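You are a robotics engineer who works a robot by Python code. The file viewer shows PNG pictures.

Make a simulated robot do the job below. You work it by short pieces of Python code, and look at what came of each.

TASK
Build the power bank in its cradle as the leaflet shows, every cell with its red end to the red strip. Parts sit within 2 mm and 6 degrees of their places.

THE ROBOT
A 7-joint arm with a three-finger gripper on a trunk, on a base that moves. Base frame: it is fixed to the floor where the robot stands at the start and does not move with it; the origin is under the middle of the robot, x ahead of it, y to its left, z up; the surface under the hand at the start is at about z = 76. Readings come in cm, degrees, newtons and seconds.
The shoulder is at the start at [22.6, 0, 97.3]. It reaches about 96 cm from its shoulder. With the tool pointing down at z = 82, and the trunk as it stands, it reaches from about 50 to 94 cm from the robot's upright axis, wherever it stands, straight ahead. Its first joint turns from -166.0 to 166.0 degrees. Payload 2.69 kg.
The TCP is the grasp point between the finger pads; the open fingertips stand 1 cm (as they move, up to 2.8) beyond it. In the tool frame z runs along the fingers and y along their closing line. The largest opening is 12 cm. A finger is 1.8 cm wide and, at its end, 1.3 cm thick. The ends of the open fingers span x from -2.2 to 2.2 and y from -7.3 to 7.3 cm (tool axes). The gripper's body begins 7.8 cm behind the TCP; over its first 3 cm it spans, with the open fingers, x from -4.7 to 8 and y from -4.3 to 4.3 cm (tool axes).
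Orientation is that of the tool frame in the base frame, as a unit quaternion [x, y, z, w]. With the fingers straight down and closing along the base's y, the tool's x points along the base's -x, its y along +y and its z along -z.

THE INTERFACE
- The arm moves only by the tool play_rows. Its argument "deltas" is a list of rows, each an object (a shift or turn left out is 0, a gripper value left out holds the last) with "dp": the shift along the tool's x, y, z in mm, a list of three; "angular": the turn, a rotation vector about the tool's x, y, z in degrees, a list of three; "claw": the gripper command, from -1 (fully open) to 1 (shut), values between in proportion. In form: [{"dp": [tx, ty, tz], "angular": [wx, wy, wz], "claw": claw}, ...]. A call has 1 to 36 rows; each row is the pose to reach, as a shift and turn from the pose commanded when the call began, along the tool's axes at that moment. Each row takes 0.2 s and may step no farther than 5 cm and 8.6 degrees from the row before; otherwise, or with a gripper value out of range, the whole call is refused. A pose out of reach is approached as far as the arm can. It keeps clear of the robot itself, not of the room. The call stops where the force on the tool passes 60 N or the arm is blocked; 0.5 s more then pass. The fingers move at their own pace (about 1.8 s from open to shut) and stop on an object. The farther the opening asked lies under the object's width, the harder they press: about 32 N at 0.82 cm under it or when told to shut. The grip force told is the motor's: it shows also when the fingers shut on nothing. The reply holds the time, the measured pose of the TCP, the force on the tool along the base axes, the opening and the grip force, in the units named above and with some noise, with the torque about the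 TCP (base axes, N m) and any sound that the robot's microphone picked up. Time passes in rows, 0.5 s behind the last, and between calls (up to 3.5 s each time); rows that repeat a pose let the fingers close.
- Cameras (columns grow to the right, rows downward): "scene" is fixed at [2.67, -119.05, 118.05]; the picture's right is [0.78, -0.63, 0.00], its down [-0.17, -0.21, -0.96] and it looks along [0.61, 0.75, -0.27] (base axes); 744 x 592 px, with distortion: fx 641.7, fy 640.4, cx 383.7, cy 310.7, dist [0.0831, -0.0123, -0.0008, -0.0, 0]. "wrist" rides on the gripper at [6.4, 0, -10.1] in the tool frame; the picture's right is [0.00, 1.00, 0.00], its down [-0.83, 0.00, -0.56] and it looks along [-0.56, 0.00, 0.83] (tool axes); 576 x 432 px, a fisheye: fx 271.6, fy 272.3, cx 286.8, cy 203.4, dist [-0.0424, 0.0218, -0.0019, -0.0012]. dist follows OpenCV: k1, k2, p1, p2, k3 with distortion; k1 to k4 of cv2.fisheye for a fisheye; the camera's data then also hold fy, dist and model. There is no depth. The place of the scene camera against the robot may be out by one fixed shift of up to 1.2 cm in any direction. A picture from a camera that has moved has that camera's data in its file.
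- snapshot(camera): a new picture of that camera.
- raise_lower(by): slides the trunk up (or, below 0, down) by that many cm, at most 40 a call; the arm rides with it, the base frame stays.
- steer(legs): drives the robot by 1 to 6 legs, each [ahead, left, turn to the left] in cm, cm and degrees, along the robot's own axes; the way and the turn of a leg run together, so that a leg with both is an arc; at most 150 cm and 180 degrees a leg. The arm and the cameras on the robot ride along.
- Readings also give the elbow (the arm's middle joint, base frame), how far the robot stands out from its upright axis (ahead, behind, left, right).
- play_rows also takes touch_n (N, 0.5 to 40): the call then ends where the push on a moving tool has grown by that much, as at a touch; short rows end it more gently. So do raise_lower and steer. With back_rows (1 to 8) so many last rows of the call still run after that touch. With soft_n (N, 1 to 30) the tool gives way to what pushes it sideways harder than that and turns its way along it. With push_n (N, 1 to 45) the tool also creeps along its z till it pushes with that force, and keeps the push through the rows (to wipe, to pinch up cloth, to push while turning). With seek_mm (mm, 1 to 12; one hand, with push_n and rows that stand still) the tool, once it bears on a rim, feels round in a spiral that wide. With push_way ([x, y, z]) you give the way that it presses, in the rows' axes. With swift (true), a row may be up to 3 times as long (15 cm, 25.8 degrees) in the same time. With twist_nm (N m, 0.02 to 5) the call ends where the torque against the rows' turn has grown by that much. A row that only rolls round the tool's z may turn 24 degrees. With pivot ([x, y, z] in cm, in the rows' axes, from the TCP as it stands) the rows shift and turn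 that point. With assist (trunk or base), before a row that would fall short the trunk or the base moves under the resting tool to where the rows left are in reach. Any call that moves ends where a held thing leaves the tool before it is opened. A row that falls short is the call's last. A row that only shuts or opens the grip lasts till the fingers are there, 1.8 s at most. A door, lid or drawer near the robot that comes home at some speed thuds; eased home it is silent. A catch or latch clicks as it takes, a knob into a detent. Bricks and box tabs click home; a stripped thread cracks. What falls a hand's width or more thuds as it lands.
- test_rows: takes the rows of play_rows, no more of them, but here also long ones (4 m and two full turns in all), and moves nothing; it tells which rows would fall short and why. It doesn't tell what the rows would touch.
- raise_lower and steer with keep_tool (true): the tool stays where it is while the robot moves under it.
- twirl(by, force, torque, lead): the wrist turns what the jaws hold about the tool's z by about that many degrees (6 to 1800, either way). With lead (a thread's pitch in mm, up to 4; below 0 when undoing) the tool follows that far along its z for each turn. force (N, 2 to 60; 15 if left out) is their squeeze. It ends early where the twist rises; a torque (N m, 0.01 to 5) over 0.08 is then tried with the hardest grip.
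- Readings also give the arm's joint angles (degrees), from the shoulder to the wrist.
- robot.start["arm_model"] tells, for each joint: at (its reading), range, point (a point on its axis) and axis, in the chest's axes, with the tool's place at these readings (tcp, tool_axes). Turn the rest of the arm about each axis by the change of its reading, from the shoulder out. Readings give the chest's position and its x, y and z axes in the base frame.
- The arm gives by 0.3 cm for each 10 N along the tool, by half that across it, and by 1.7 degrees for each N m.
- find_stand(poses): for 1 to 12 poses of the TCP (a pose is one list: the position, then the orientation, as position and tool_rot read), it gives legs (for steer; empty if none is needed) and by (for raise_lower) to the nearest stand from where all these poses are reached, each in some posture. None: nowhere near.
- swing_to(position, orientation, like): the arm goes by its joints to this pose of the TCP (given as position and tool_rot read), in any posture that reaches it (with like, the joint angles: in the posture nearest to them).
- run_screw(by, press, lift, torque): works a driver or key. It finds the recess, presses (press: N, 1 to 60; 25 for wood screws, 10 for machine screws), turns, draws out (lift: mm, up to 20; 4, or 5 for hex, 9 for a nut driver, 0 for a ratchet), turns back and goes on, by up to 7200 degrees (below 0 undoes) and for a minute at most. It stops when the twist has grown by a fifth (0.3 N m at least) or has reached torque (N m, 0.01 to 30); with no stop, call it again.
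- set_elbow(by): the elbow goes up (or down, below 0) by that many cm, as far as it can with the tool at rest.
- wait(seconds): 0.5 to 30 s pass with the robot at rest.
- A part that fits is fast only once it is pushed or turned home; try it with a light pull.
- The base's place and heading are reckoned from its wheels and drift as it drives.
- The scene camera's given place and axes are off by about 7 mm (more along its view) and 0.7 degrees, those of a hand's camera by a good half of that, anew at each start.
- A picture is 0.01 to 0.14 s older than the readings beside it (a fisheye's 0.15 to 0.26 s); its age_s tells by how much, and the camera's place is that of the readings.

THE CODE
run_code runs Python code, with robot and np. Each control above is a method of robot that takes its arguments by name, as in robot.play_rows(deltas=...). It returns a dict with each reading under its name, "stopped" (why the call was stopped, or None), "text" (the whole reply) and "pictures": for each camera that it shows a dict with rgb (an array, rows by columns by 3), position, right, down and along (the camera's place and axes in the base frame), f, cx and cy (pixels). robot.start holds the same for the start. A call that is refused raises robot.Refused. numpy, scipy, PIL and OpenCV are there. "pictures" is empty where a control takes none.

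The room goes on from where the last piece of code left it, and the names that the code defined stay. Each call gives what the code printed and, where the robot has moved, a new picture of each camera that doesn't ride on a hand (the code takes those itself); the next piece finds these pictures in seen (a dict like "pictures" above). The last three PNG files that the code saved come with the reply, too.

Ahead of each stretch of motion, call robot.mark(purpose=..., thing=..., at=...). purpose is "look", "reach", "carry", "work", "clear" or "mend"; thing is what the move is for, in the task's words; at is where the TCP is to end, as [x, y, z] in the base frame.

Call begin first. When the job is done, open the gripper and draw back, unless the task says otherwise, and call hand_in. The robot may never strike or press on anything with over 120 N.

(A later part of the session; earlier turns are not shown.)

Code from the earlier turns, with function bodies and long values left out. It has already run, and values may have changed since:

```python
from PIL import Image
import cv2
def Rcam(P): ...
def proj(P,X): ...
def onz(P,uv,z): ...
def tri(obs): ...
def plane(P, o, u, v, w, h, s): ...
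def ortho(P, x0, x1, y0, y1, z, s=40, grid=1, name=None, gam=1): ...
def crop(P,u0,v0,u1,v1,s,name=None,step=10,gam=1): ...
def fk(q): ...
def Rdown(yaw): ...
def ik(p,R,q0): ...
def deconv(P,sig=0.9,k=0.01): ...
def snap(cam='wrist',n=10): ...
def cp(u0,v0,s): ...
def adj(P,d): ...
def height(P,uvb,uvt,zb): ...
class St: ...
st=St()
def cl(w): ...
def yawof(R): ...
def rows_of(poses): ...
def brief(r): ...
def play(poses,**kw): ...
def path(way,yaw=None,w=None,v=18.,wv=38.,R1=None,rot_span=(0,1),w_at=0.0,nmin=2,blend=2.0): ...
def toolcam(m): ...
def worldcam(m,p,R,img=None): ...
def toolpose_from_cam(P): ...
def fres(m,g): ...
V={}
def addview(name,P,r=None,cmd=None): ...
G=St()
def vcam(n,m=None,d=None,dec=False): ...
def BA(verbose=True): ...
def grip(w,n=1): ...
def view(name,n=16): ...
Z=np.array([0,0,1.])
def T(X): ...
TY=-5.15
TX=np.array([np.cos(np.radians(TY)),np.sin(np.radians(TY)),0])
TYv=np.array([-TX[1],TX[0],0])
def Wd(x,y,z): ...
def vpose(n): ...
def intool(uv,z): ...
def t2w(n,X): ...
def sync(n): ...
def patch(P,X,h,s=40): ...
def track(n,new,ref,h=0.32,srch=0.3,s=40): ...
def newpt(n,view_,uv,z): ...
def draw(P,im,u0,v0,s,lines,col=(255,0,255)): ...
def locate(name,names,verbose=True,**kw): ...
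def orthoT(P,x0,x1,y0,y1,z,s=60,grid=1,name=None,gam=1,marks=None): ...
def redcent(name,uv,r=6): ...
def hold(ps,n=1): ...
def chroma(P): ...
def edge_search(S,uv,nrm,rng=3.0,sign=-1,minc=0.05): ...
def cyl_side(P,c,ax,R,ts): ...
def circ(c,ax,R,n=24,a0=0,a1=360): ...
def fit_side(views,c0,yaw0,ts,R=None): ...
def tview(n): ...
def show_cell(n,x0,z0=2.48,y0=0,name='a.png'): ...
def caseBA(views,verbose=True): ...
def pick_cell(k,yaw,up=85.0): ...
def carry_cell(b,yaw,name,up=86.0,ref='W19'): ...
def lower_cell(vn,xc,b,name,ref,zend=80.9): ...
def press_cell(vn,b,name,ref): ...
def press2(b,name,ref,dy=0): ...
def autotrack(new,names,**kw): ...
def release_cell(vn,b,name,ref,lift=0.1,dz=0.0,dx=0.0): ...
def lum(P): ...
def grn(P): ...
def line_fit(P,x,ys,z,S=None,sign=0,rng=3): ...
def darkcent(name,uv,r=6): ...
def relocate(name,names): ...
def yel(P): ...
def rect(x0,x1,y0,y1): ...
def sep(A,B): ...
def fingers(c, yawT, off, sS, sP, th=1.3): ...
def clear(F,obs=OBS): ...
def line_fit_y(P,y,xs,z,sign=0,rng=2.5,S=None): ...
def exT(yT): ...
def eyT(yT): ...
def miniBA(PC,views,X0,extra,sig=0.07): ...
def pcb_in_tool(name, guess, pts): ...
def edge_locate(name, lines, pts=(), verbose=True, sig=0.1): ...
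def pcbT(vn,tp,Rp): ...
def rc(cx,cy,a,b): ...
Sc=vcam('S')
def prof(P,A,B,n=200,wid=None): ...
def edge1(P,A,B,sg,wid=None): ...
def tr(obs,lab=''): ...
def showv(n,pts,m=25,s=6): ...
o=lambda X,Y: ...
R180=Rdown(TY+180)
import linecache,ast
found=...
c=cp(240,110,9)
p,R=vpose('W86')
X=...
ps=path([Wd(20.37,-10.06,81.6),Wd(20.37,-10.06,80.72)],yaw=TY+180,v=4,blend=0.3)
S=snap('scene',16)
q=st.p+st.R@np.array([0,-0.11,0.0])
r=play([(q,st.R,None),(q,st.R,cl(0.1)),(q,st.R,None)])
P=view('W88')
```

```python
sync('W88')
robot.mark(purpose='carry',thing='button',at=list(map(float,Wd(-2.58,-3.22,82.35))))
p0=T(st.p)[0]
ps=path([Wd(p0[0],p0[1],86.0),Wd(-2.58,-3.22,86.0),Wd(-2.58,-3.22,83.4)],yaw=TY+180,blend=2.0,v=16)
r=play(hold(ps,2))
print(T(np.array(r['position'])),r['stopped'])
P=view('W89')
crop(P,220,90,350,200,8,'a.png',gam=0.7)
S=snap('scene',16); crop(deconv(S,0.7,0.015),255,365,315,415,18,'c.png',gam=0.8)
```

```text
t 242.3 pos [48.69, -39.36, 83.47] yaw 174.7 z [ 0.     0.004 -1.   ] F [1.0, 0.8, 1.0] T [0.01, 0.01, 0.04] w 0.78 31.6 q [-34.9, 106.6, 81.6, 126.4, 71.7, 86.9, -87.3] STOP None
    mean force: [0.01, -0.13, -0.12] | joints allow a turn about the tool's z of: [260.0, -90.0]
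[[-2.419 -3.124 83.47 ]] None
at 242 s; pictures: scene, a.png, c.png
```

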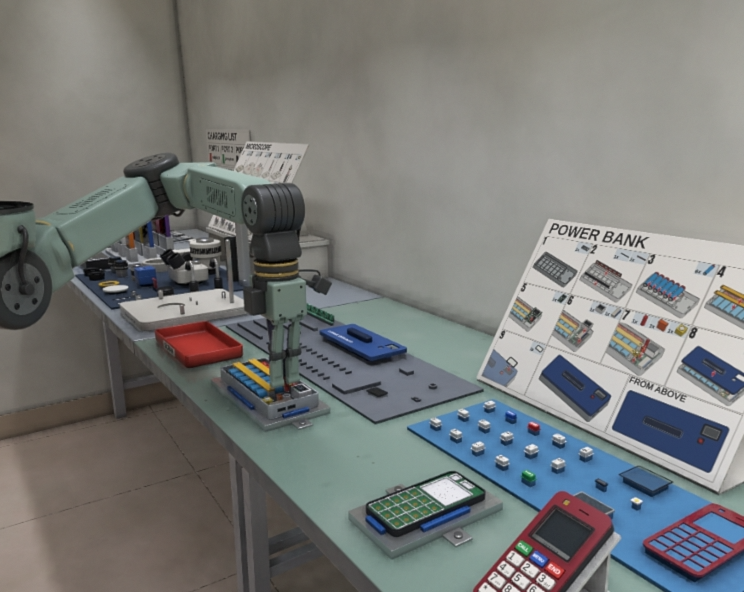

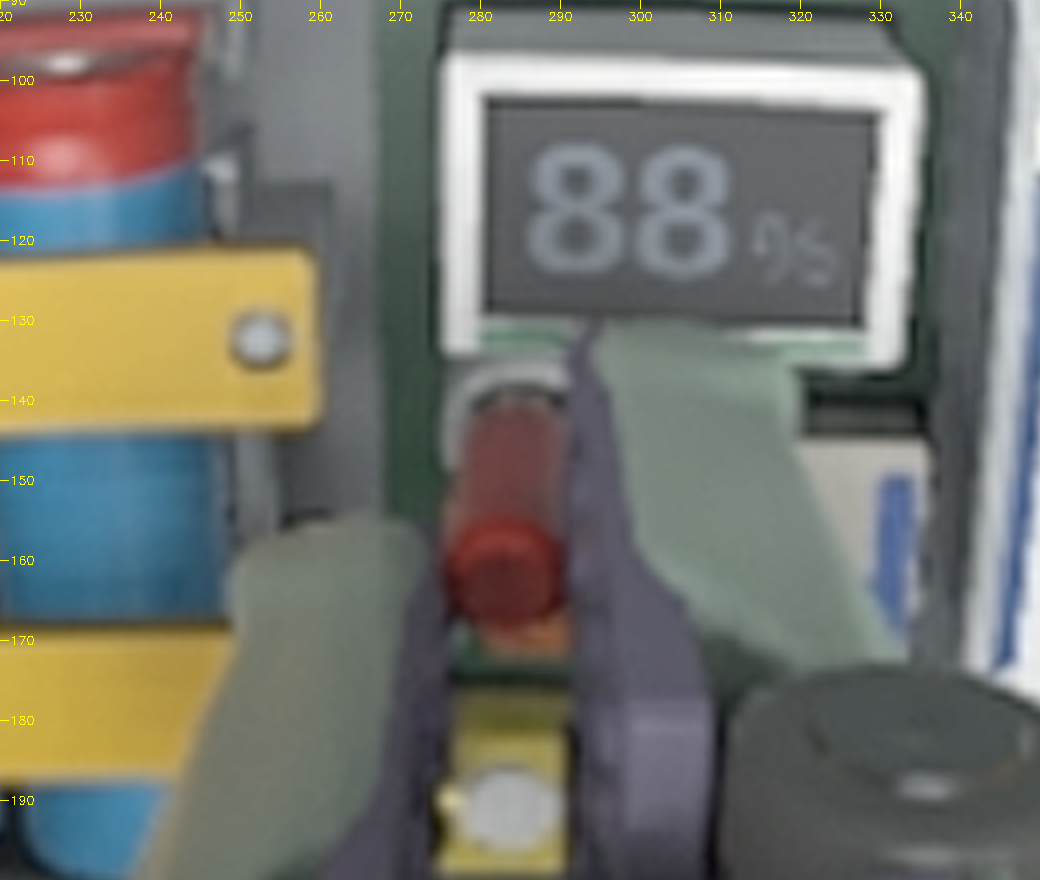

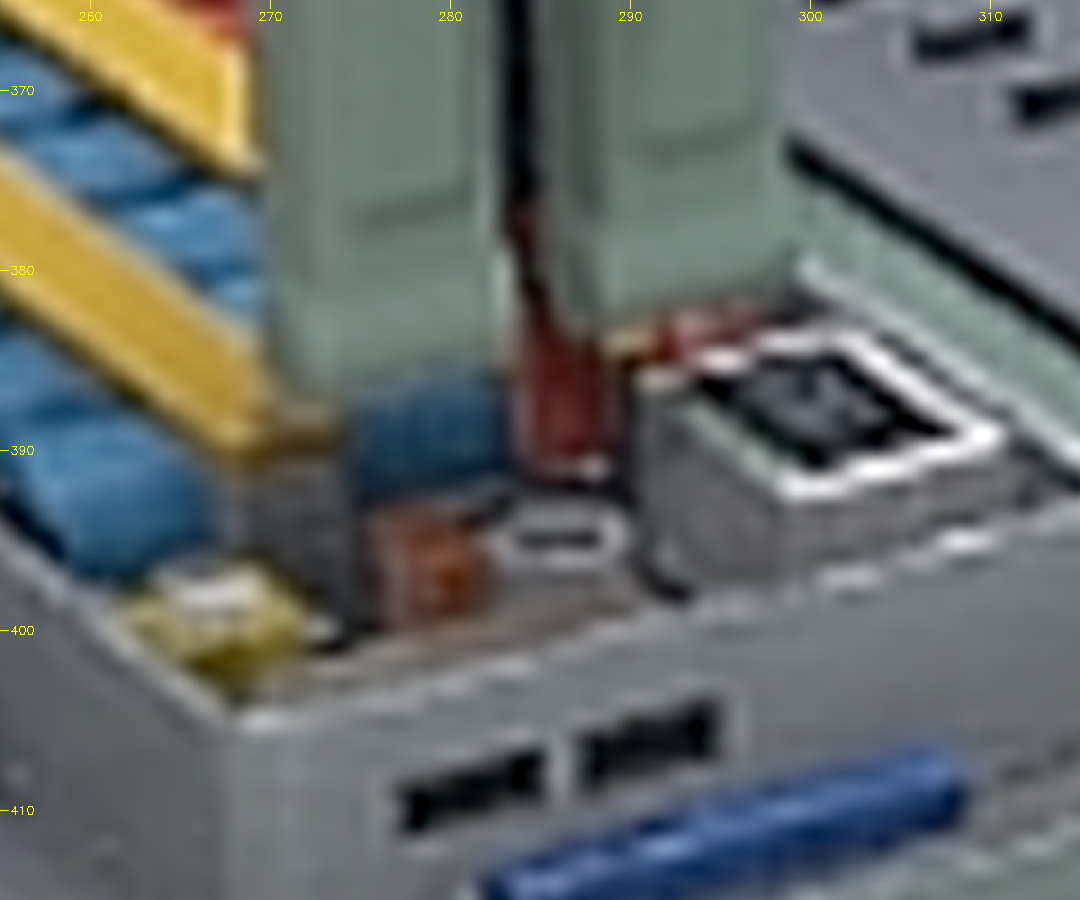

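```python
c=cp(220,90,8)
L89=[((-3.05,-1.5,79.31),(-3.05,11,79.31),(1,0),yel,-1,12),((-4.26,1.5,79.31),(-4.26,11,79.31),(1,0),yel,1,12),
     ((-0.26,-1.5,79.31),(-0.26,11,79.31),(1,0),yel,-1,12),((-1.465,-1.5,79.31),(-1.465,11,79.31),(1,0),yel,1,12),
     ((-1.3,-1.81,79.31),(-0.4,-1.81,79.31),(0,1),yel,1,4),((-2.0,-6.385,79),(1.0,-6.385,79),(0,1),lum,-1,10),((1.72,-5.5,79),(1.72,-2,79),(1,0),lum,1,6)]
edge_locate('W89',L89,[(G.X['pinA'],np.array(c(260,339))),(Wd(-4.99,-3.07,78.65),np.array(c(511,808)))],sig=0.12)
P=vcam('W89',dec=True); p,R=vpose('W89')
im=crop(P,268,128,302,176,22,step=5,gam=0.7)
th=np.linspace(0,2*np.pi,40)
def circ(X,rad,ex=TX,ey=TYv): return X+rad*(np.cos(th)[:,None]*ex+np.sin(th)[:,None]*ey)
im2=im.copy()
def dr(im,P,X,u0,v0,s,col): cv2.polylines(im,[(((proj(P,X)-[u0,v0])*s)*16).astype(np.int32)],False,col,1,cv2.LINE_AA,4)
TUBE=Wd(-1.91,-3.21,78.4)
for rad in [0.43,0.62]: dr(im2,P,circ(TUBE,rad),268,128,22,(0,255,255))
dr(im2,P,circ(t2w('W89',np.array([[0.68,-0.04,2.38]]))[0],0.375),268,128,22,(0,255,0))
dr(im2,P,circ(t2w('W89',np.array([[0.68,0.03,4.35]]))[0],0.375),268,128,22,(255,255,0))
Image.fromarray(np.hstack([im,im2])).save('a.png')
print(proj(Sc,TUBE),proj(Sc,t2w('W89',np.array([[0.68,0.03,4.35],[0.68,-0.04,2.38]]))))
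crop(deconv(S,0.7,0.015),276,374,296,400,36,'c.png',gam=0.7,step=2)
```

```text
W89 [(11, -0.53), (12, 0.11), (12, -0.19), (12, 0.41), (4, -0.16), (10, 0.2), (6, 0.12)] T [-2.519 -3.132 83.369] yaw 174.92 z [-9.0e-04  3.7e-03 -1.0e+00] d [-0.01  0.02 -0.12]
[[285.68815561 394.42171023]] [[285.69711682 390.44626598]
 [284.90251117 378.3269232 ]]
at 242 s; pictures: a.png, c.png
```

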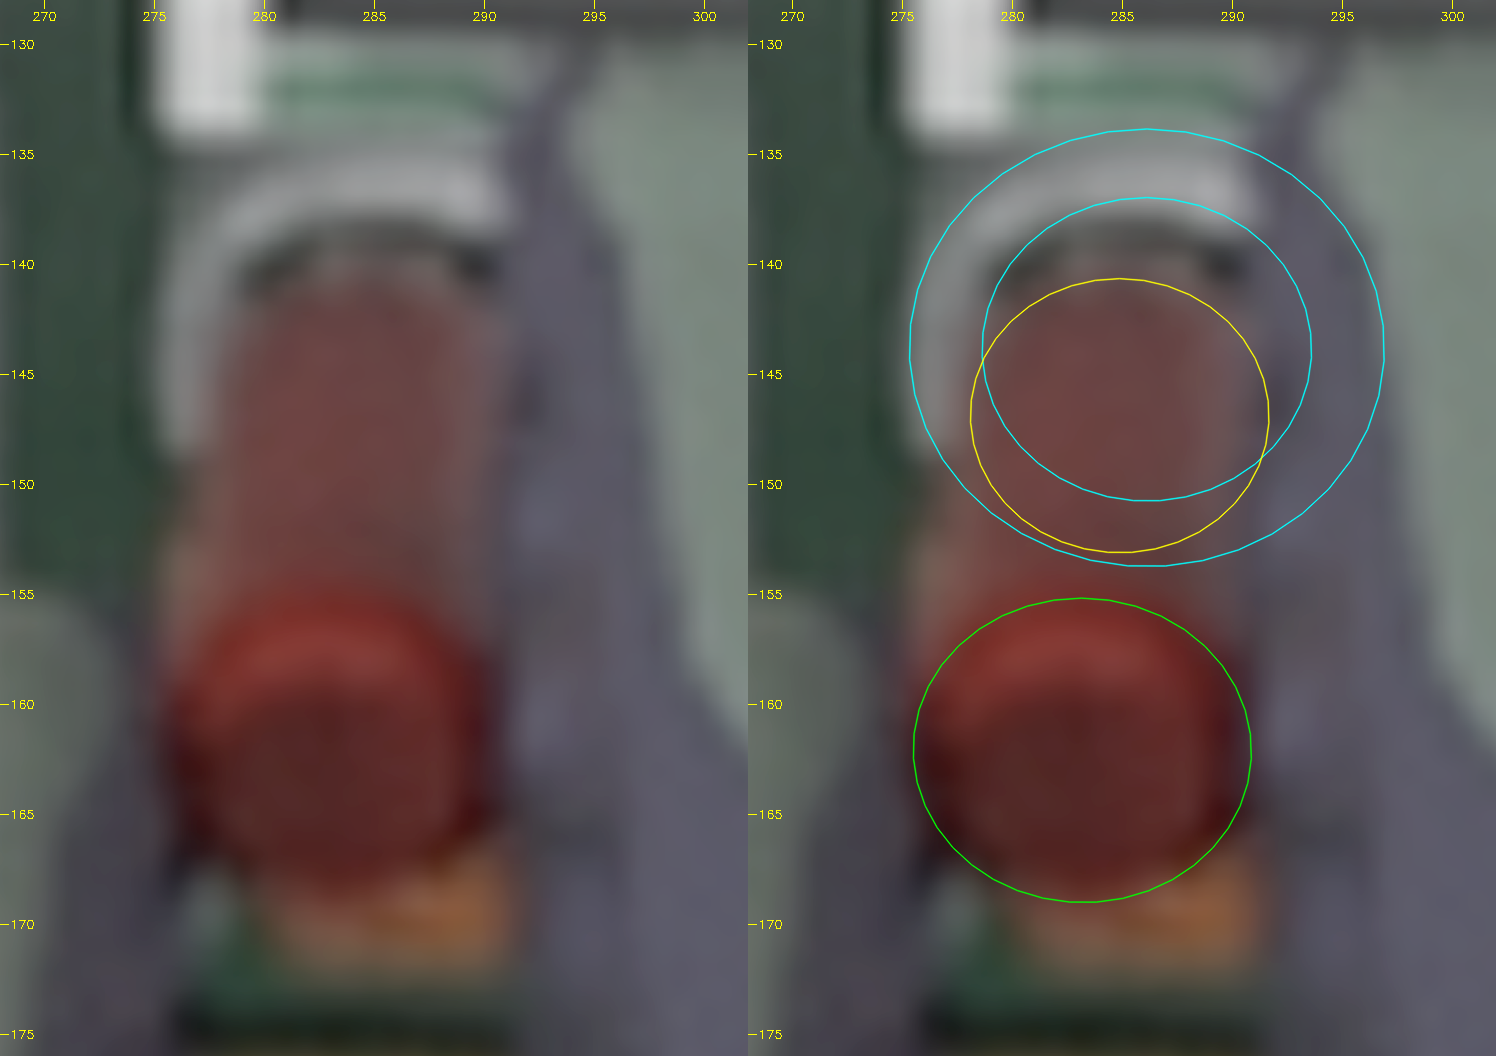

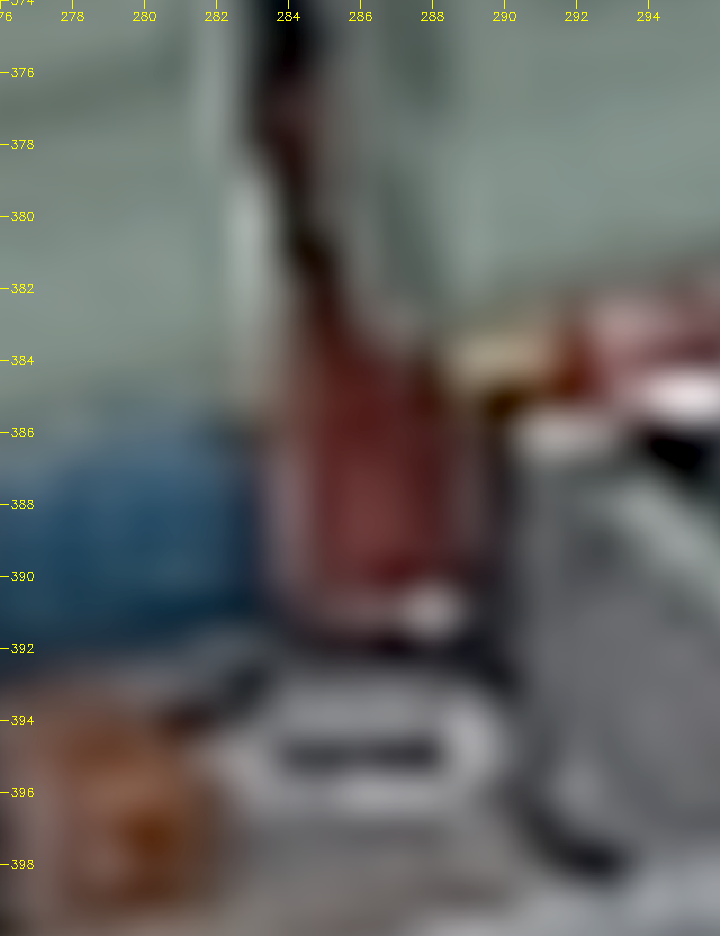

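```python
q=st.p+TX*(-0.17)+TYv*(-0.05)
ps=[(q-Z*0.1,st.R,None),(q-Z*0.3,st.R,None),(q-Z*0.42,st.R,None)]
r=play(hold(ps,2),touch_n=2.5)
print(T(np.array(r['position'])),r['stopped'])
P=view('W90'); V['W90']['d']=V['W89']['d'].copy()
edge_locate('W90',L89,[],sig=0.12)
P=vcam('W90',dec=True)
im=crop(P,268,128,302,176,22,step=5,gam=0.7); im2=im.copy()
TUBE=Wd(-1.94,-3.185,78.4)
for rad in [0.41,0.62]: dr(im2,P,circ(TUBE,rad),268,128,22,(0,255,255))
BB=t2w('W90',np.array([[0.74,0.02,4.35]]))[0]; print(T(BB))
dr(im2,P,circ(BB,0.375),268,128,22,(255,255,0))
Image.fromarray(np.hstack([im,im2])).save('a.png')
S=snap('scene',16);crop(deconv(S,0.7,0.015),276,374,296,400,36,'c.png',gam=0.7,step=2)
```

```text
t 243.5 pos [48.37, -39.39, 83.01] yaw 174.7 z [ 0.     0.004 -1.   ] F [0.1, -1.4, -0.4] T [-0.04, -0.06, -0.01] w 0.78 31.8 q [-34.7, 106.4, 82.1, 126.9, 72.2, 86.5, -87.7] STOP None
    mean force: [-0.01, -0.06, -0.13] | joints allow a turn about the tool's z of: [260.0, -90.0]
[[-2.735 -3.183 83.01 ]] None
W90 [(11, -0.48), (12, 0.11), (12, -0.28), (12, 0.43), (4, -0.14), (10, 0.14), (6, 0.15)] T [-2.706 -3.204 82.897] yaw 174.89 z [ 8.0e-04  4.7e-03 -1.0e+00] d [-0.02 -0.06 -0.1 ]
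[[-1.964 -3.203 78.547]]
at 244 s; pictures: scene, a.png, c.png
```

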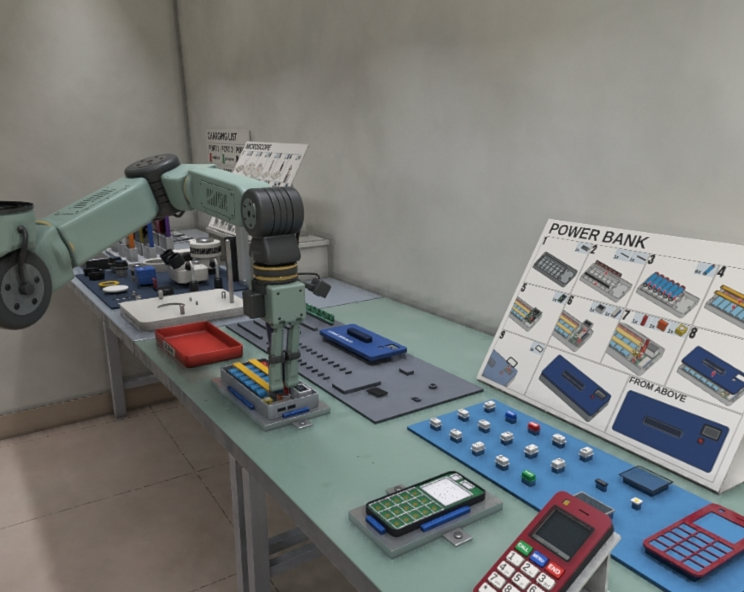

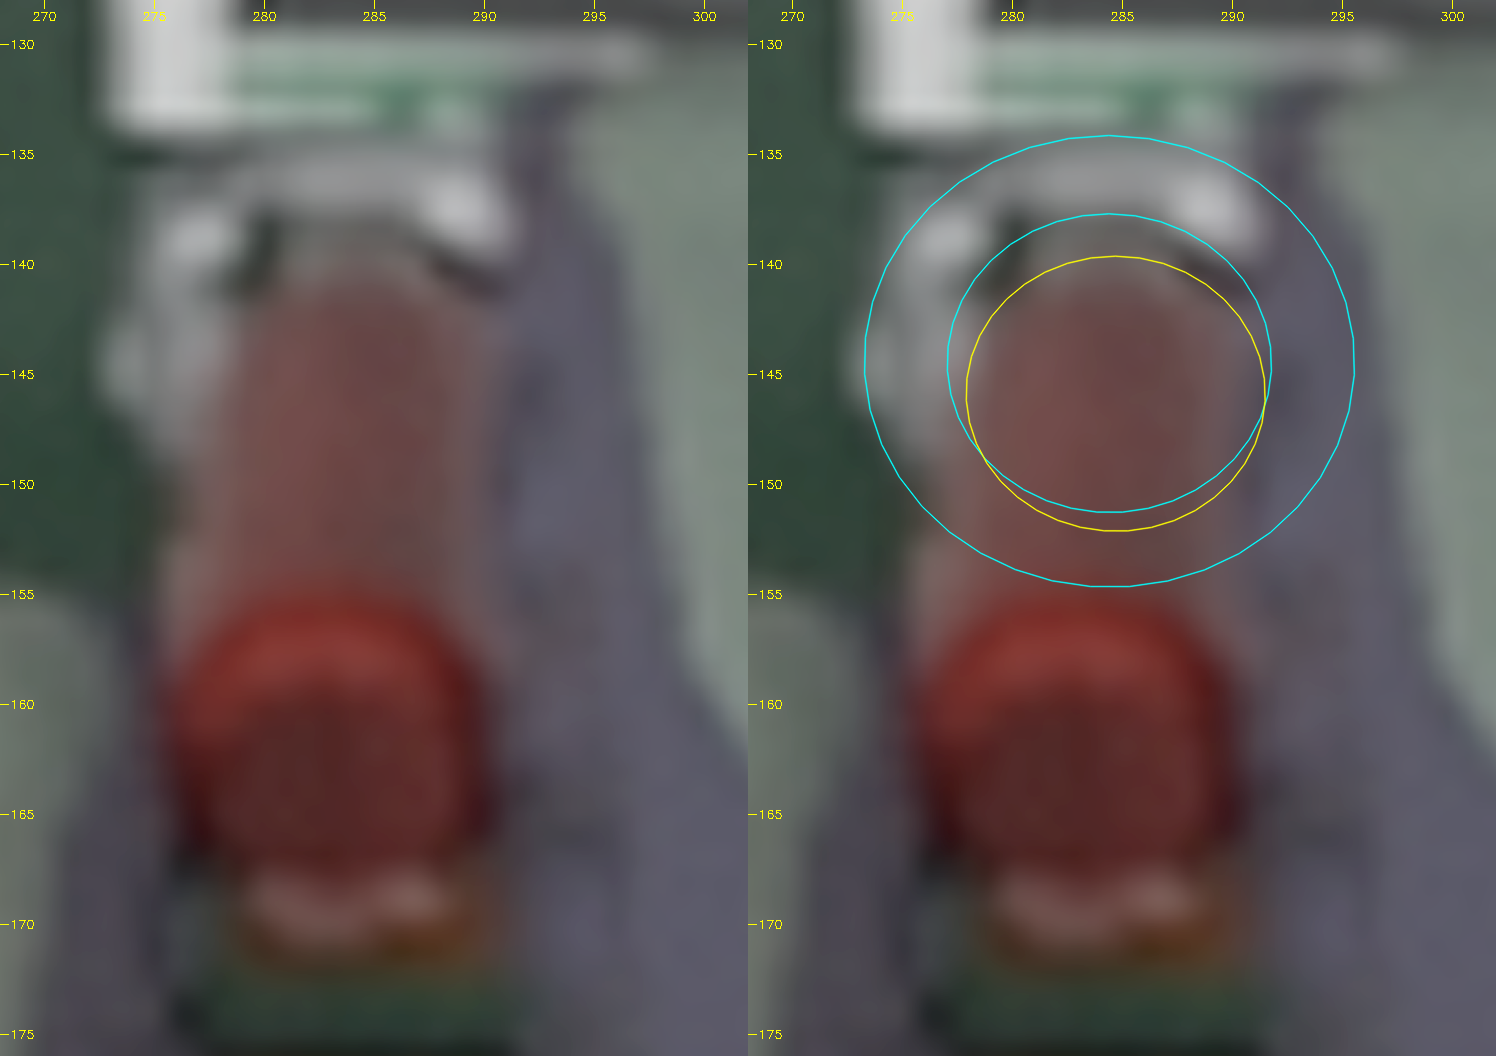

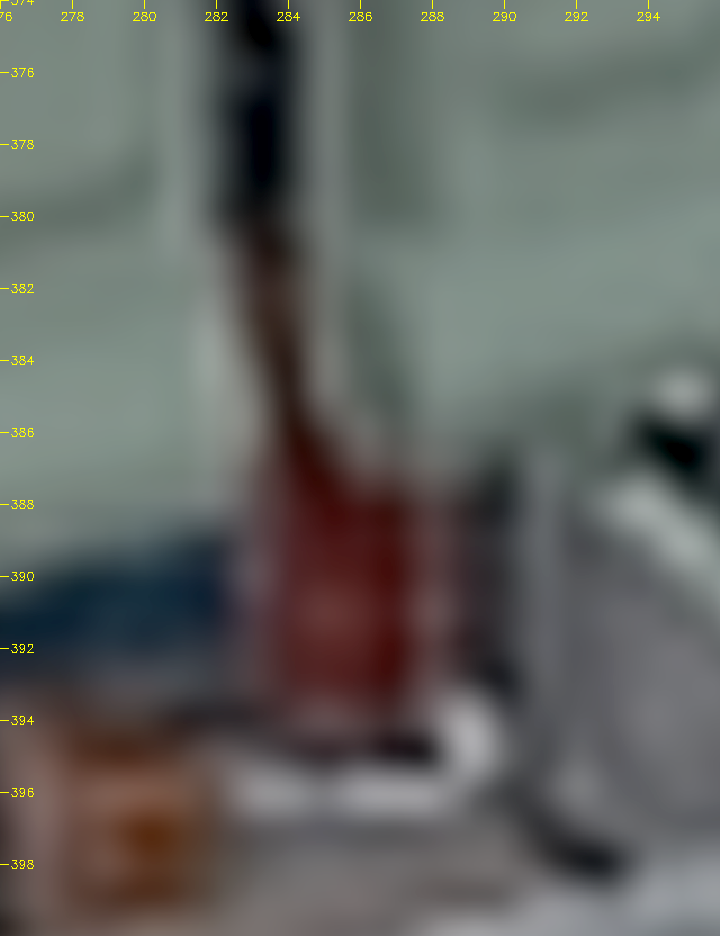

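```python
q=st.p+TX*0.03
ps=[(q-Z*d,st.R,None) for d in [0.1,0.22,0.35,0.48,0.58]]
r=play(hold(ps,2),touch_n=2.5)
print(T(np.array(r['position'])),r['stopped'])
P=view('W91')
crop(P,260,120,310,180,15,'a.png',step=5,gam=0.7)
S=snap('scene',16);crop(deconv(S,0.7,0.015),270,374,302,404,30,'c.png',gam=0.7,step=2)
```

```text
t 245.1 pos [48.43, -39.39, 82.39] yaw 174.7 z [ 0.     0.004 -1.   ] F [0.5, 0.0, 0.6] T [0.05, 0.0, 0.01] w 0.78 31.6 q [-34.6, 106.1, 82.9, 127.1, 72.9, 86.0, -87.9] STOP None
    mean force: [-0.16, -0.34, 0.13] | joints allow a turn about the tool's z of: [260.0, -90.0]
[[-2.675 -3.177 82.39 ]] None
at 245 s; pictures: scene, a.png, c.png
```

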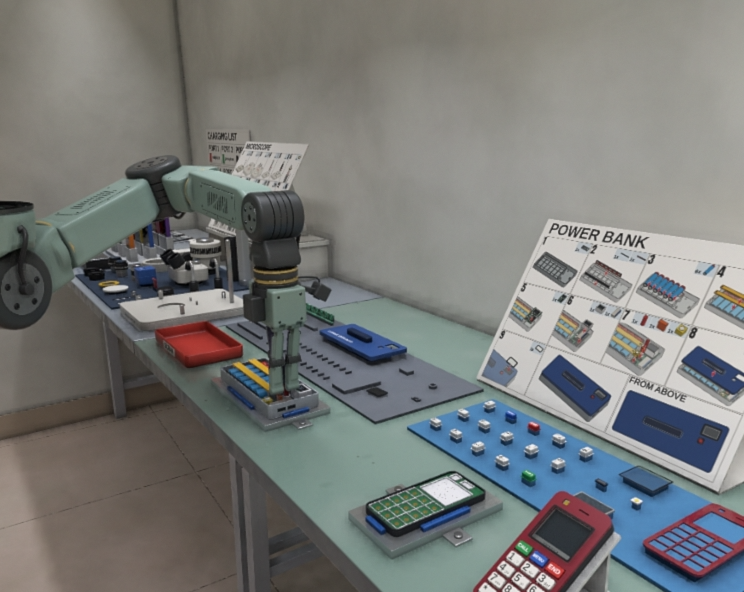

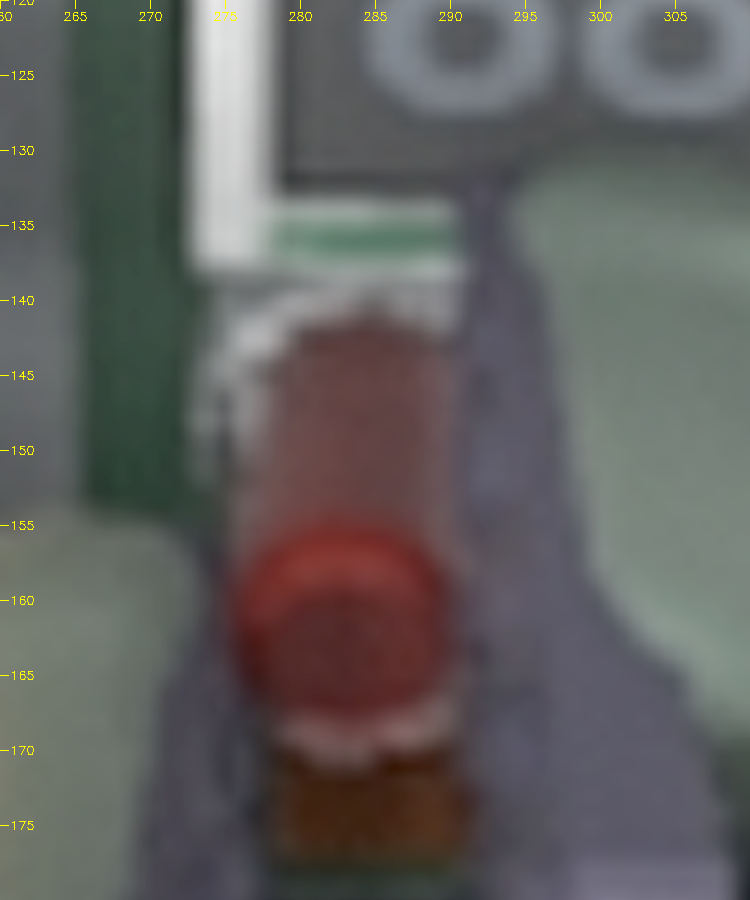

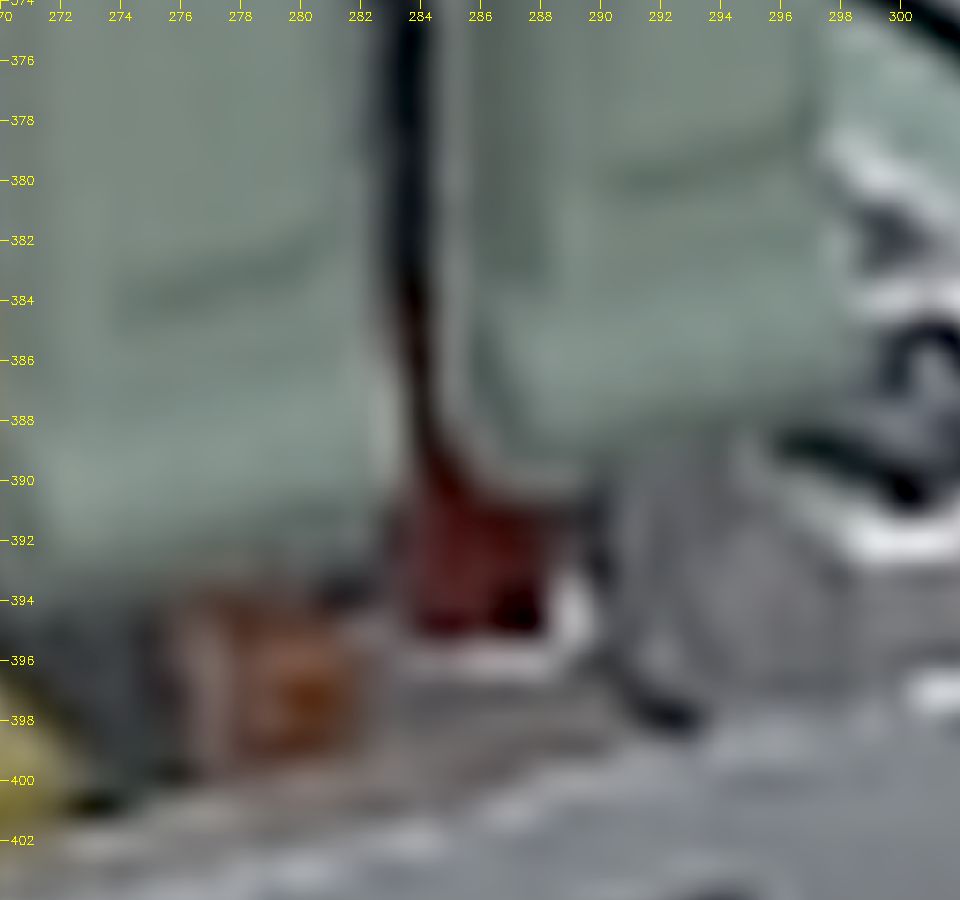

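```python
r=play([(st.p,st.R,cl(1.3)),(st.p,st.R,None),(st.p,st.R,None)])
print([l for l in r['text'].split('\n') if 'heard' in l])
P=view('W92'); V['W92']['d']=V['W90']['d'].copy()
edge_locate('W92',L89,[],sig=0.12)
crop(P,260,120,310,180,15,'a.png',step=5,gam=0.7)
S=snap('scene',16);crop(deconv(S,0.7,0.015),270,374,302,404,30,'c.png',gam=0.7,step=2)
```

```text
t 246.1 pos [48.44, -39.39, 82.39] yaw 174.7 z [ 0.     0.004 -1.   ] F [-0.5, 0.9, -0.4] T [0.03, 0.01, 0.01] w 1.24 0.1 q [-34.6, 106.1, 82.9, 127.1, 72.9, 86.0, -87.9] STOP None
    mean force: [-0.17, 0.02, -0.04] | joints allow a turn about the tool's z of: [260.0, -90.0]
[]
W92 [(11, -0.49), (12, 0.05), (12, -0.22), (12, 0.49), (4, -0.19), (10, 0.16), (6, 0.14)] T [-2.683 -3.199 82.348] yaw 174.89 z [ 0.0011  0.0045 -1.    ] d [-0.02 -0.   -0.1 ]
at 246 s; pictures: scene, a.png, c.png
```

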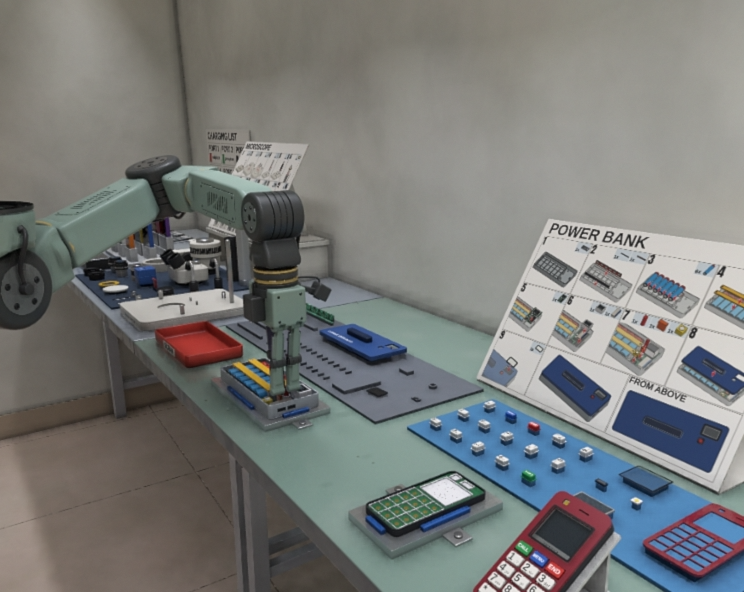

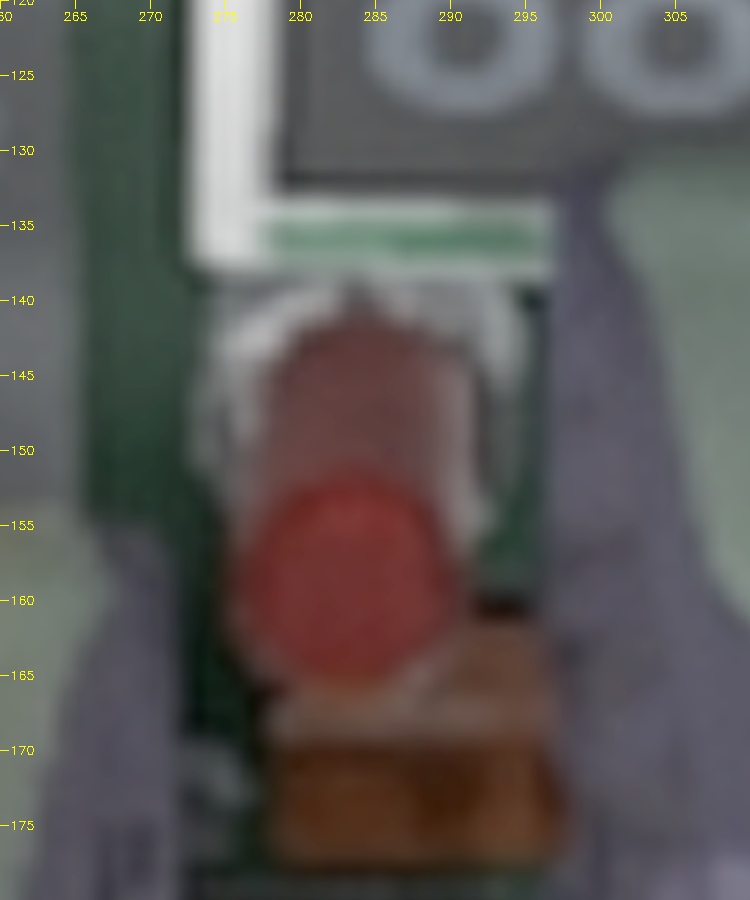

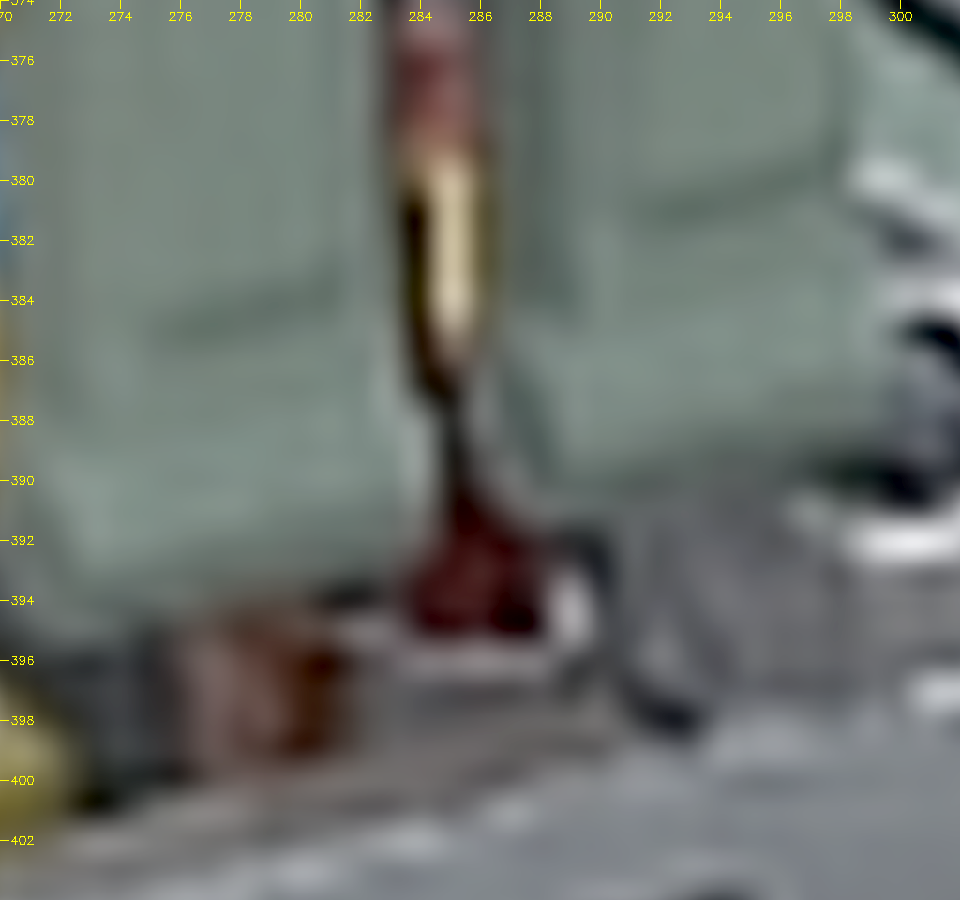

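```python
sync('W92')
print(T(onz(vcam('W92'),np.array([[283.0,158.6]]),79.6)))
robot.mark(purpose='work',thing='button',at=list(map(float,Wd(-3.27,-1.95,82.4))))
ps=path([Wd(-2.68,-3.2,83.1),Wd(-3.27,-1.95,83.1),Wd(-3.27,-1.95,82.75)],yaw=TY+180,v=3.5,blend=0.25)
ps+=[(Wd(-3.27,-1.95,z),R180,None) for z in np.arange(82.62,81.8,-0.12)]
r=play(hold(ps,1),touch_n=10)
print(T(np.array(r['position'])),r['stopped'],[l for l in r['text'].split('\n') if 'heard' in l])
P=view('W93')
crop(P,230,90,370,210,7,'a.png',gam=0.7)
S=snap('scene',16);crop(deconv(S,0.7,0.015),262,370,302,404,25,'c.png',gam=0.7,step=2)
```

```text
[[-1.978 -3.133 79.6  ]]
t 248.7 pos [47.9, -38.2, 82.79] yaw 174.7 z [ 0.002  0.002 -1.   ] F [-0.3, -0.8, 2.0] T [-0.06, -0.01, 0.03] w 1.24 0.1 q [-37.1, 106.3, 81.7, 128.8, 72.3, 86.2, -87.3] STOP stopped in row 10: the force on the tool changed by as much as was asked; the commanded pose now lies on the row's line, as far along as the tool got
    joints allow a turn about the tool's z of: [260.0, -90.0] | stopped in row 10: the force on the tool changed by as much as was asked; the commanded pose now lies on the row's line, as far along as the tool got
[[-3.31 -2.04 82.79]] stopped in row 10: the force on the tool changed by as much as was asked; the commanded pose now lies on the row's line, as far along as the tool got []
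at 249 s; pictures: scene, a.png, c.png
```

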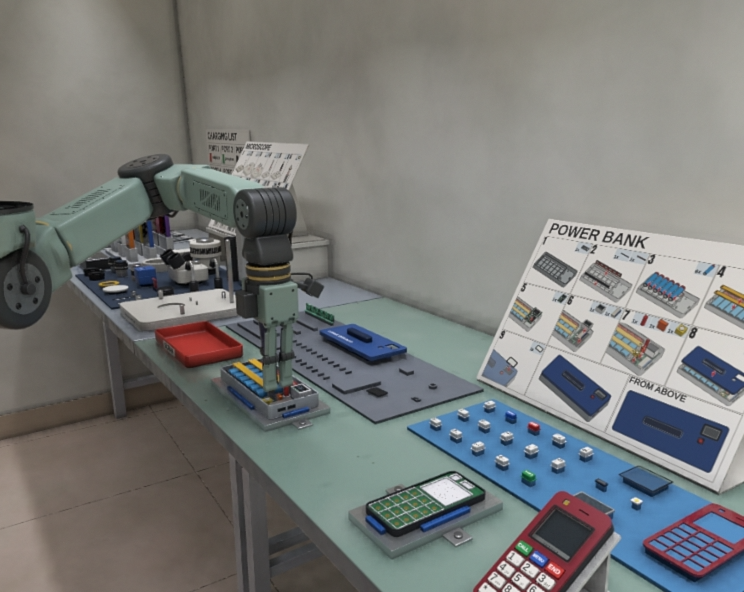

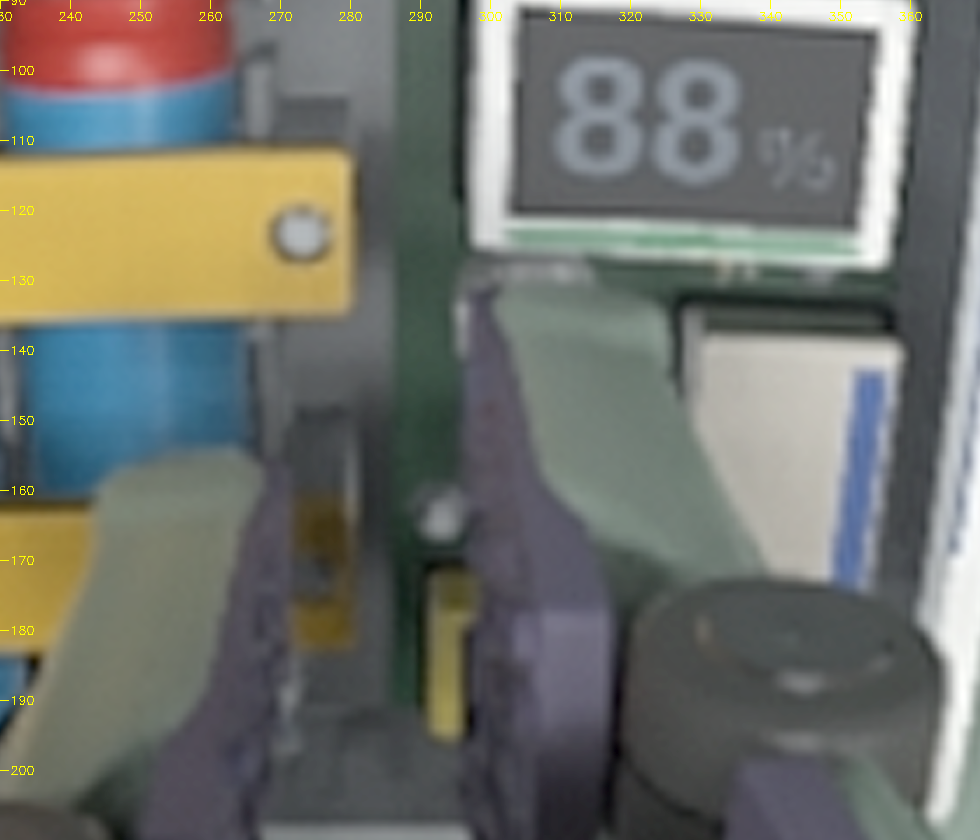

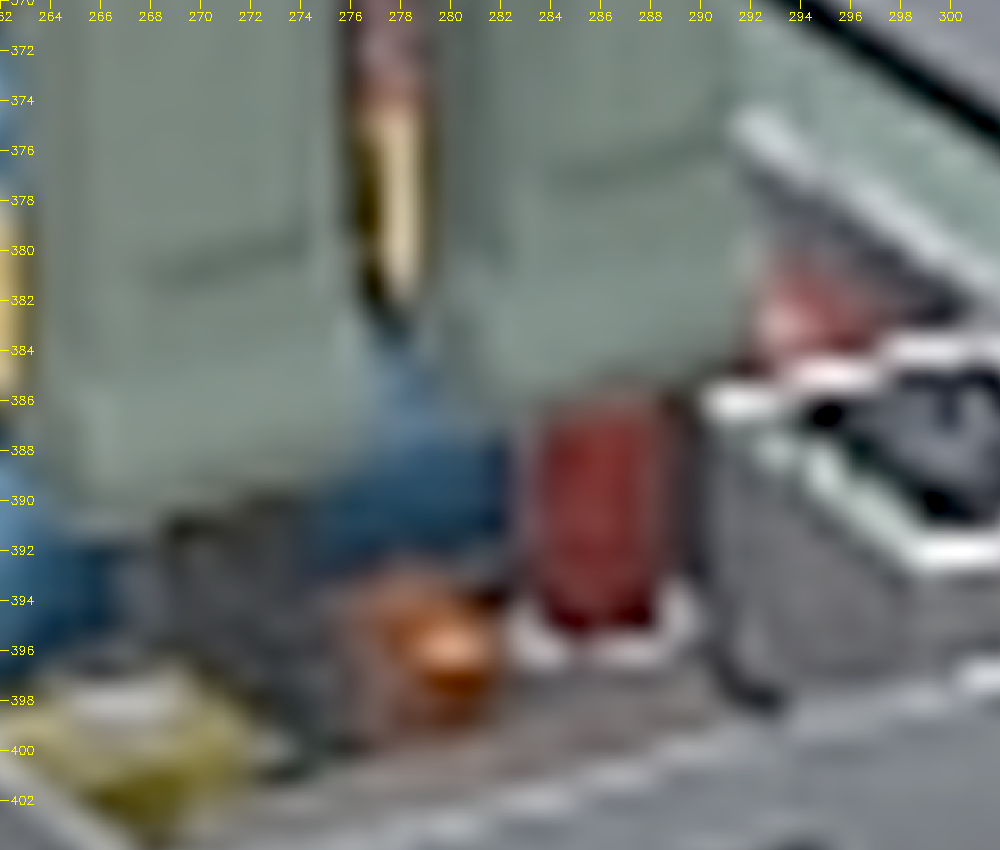

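```python
ps=[(st.p-Z*d,st.R,None) for d in np.arange(0.12,0.9,0.12)]
r=play(hold(ps,1),touch_n=18)
print(T(np.array(r['position'])),r['stopped'],[l for l in r['text'].split('\n') if 'heard' in l])
S=snap('scene',16);crop(deconv(S,0.7,0.015),262,370,302,404,25,'c.png',gam=0.7,step=2)
```

```text
t 250.7 pos [47.93, -38.24, 82.77] yaw 174.6 z [ 0.002 -0.002 -1.   ] F [-0.5, 0.1, 3.1] T [-0.02, 0.0, 0.0] w 1.24 0.0 q [-37.2, 106.3, 81.7, 128.9, 72.4, 86.0, -87.3] STOP stopped in row 7: the force on the tool changed by as much as was asked; the commanded pose now lies on the row's line, as far along as the tool got
    joints allow a turn about the tool's z of: [260.0, -90.0] | stopped in row 7: the force on the tool changed by as much as was asked; the commanded pose now lies on the row's line, as far along as the tool got
[[-3.276 -2.077 82.77 ]] stopped in row 7: the force on the tool changed by as much as was asked; the commanded pose now lies on the row's line, as far along as the tool got []
at 251 s; pictures: scene, c.png
```

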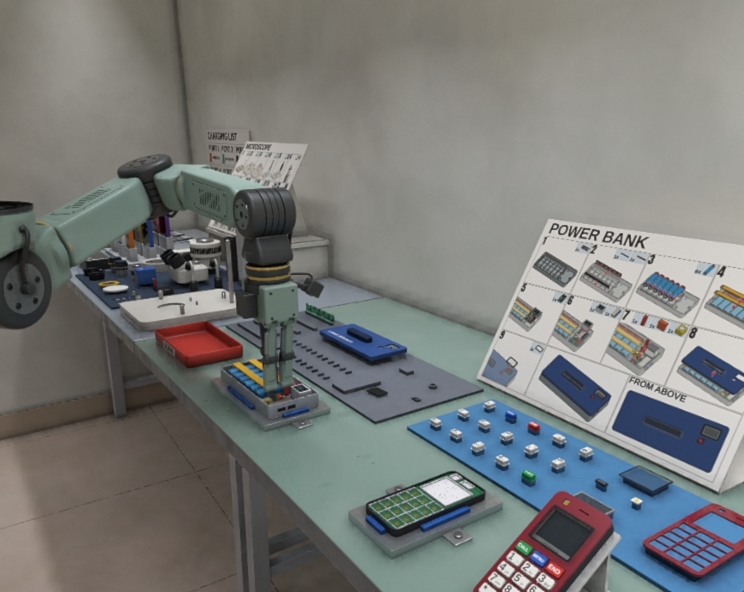

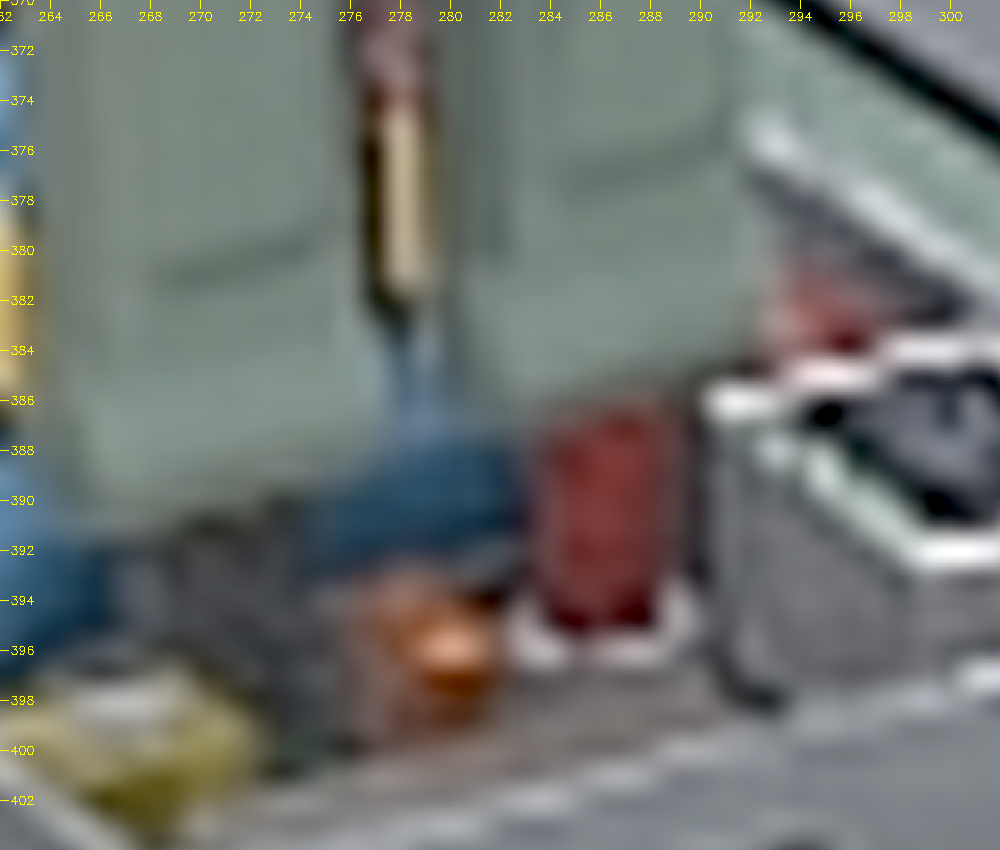

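```python
Sn=dict(vcam('S')); Sn['rgb']=deconv(S,0.7,0.015)['rgb']
crop(Sn,312,315,415,372,11,'a.png',gam=0.75,step=5)
crop(vcam('W78',dec=True),290,0,540,180,5,'b.png',gam=0.75,step=10)
crop(vcam('W53',dec=True),55,185,190,340,7,'c.png',gam=0.75,step=10)
```

```text
at 251 s; pictures: a.png, b.png, c.png
```

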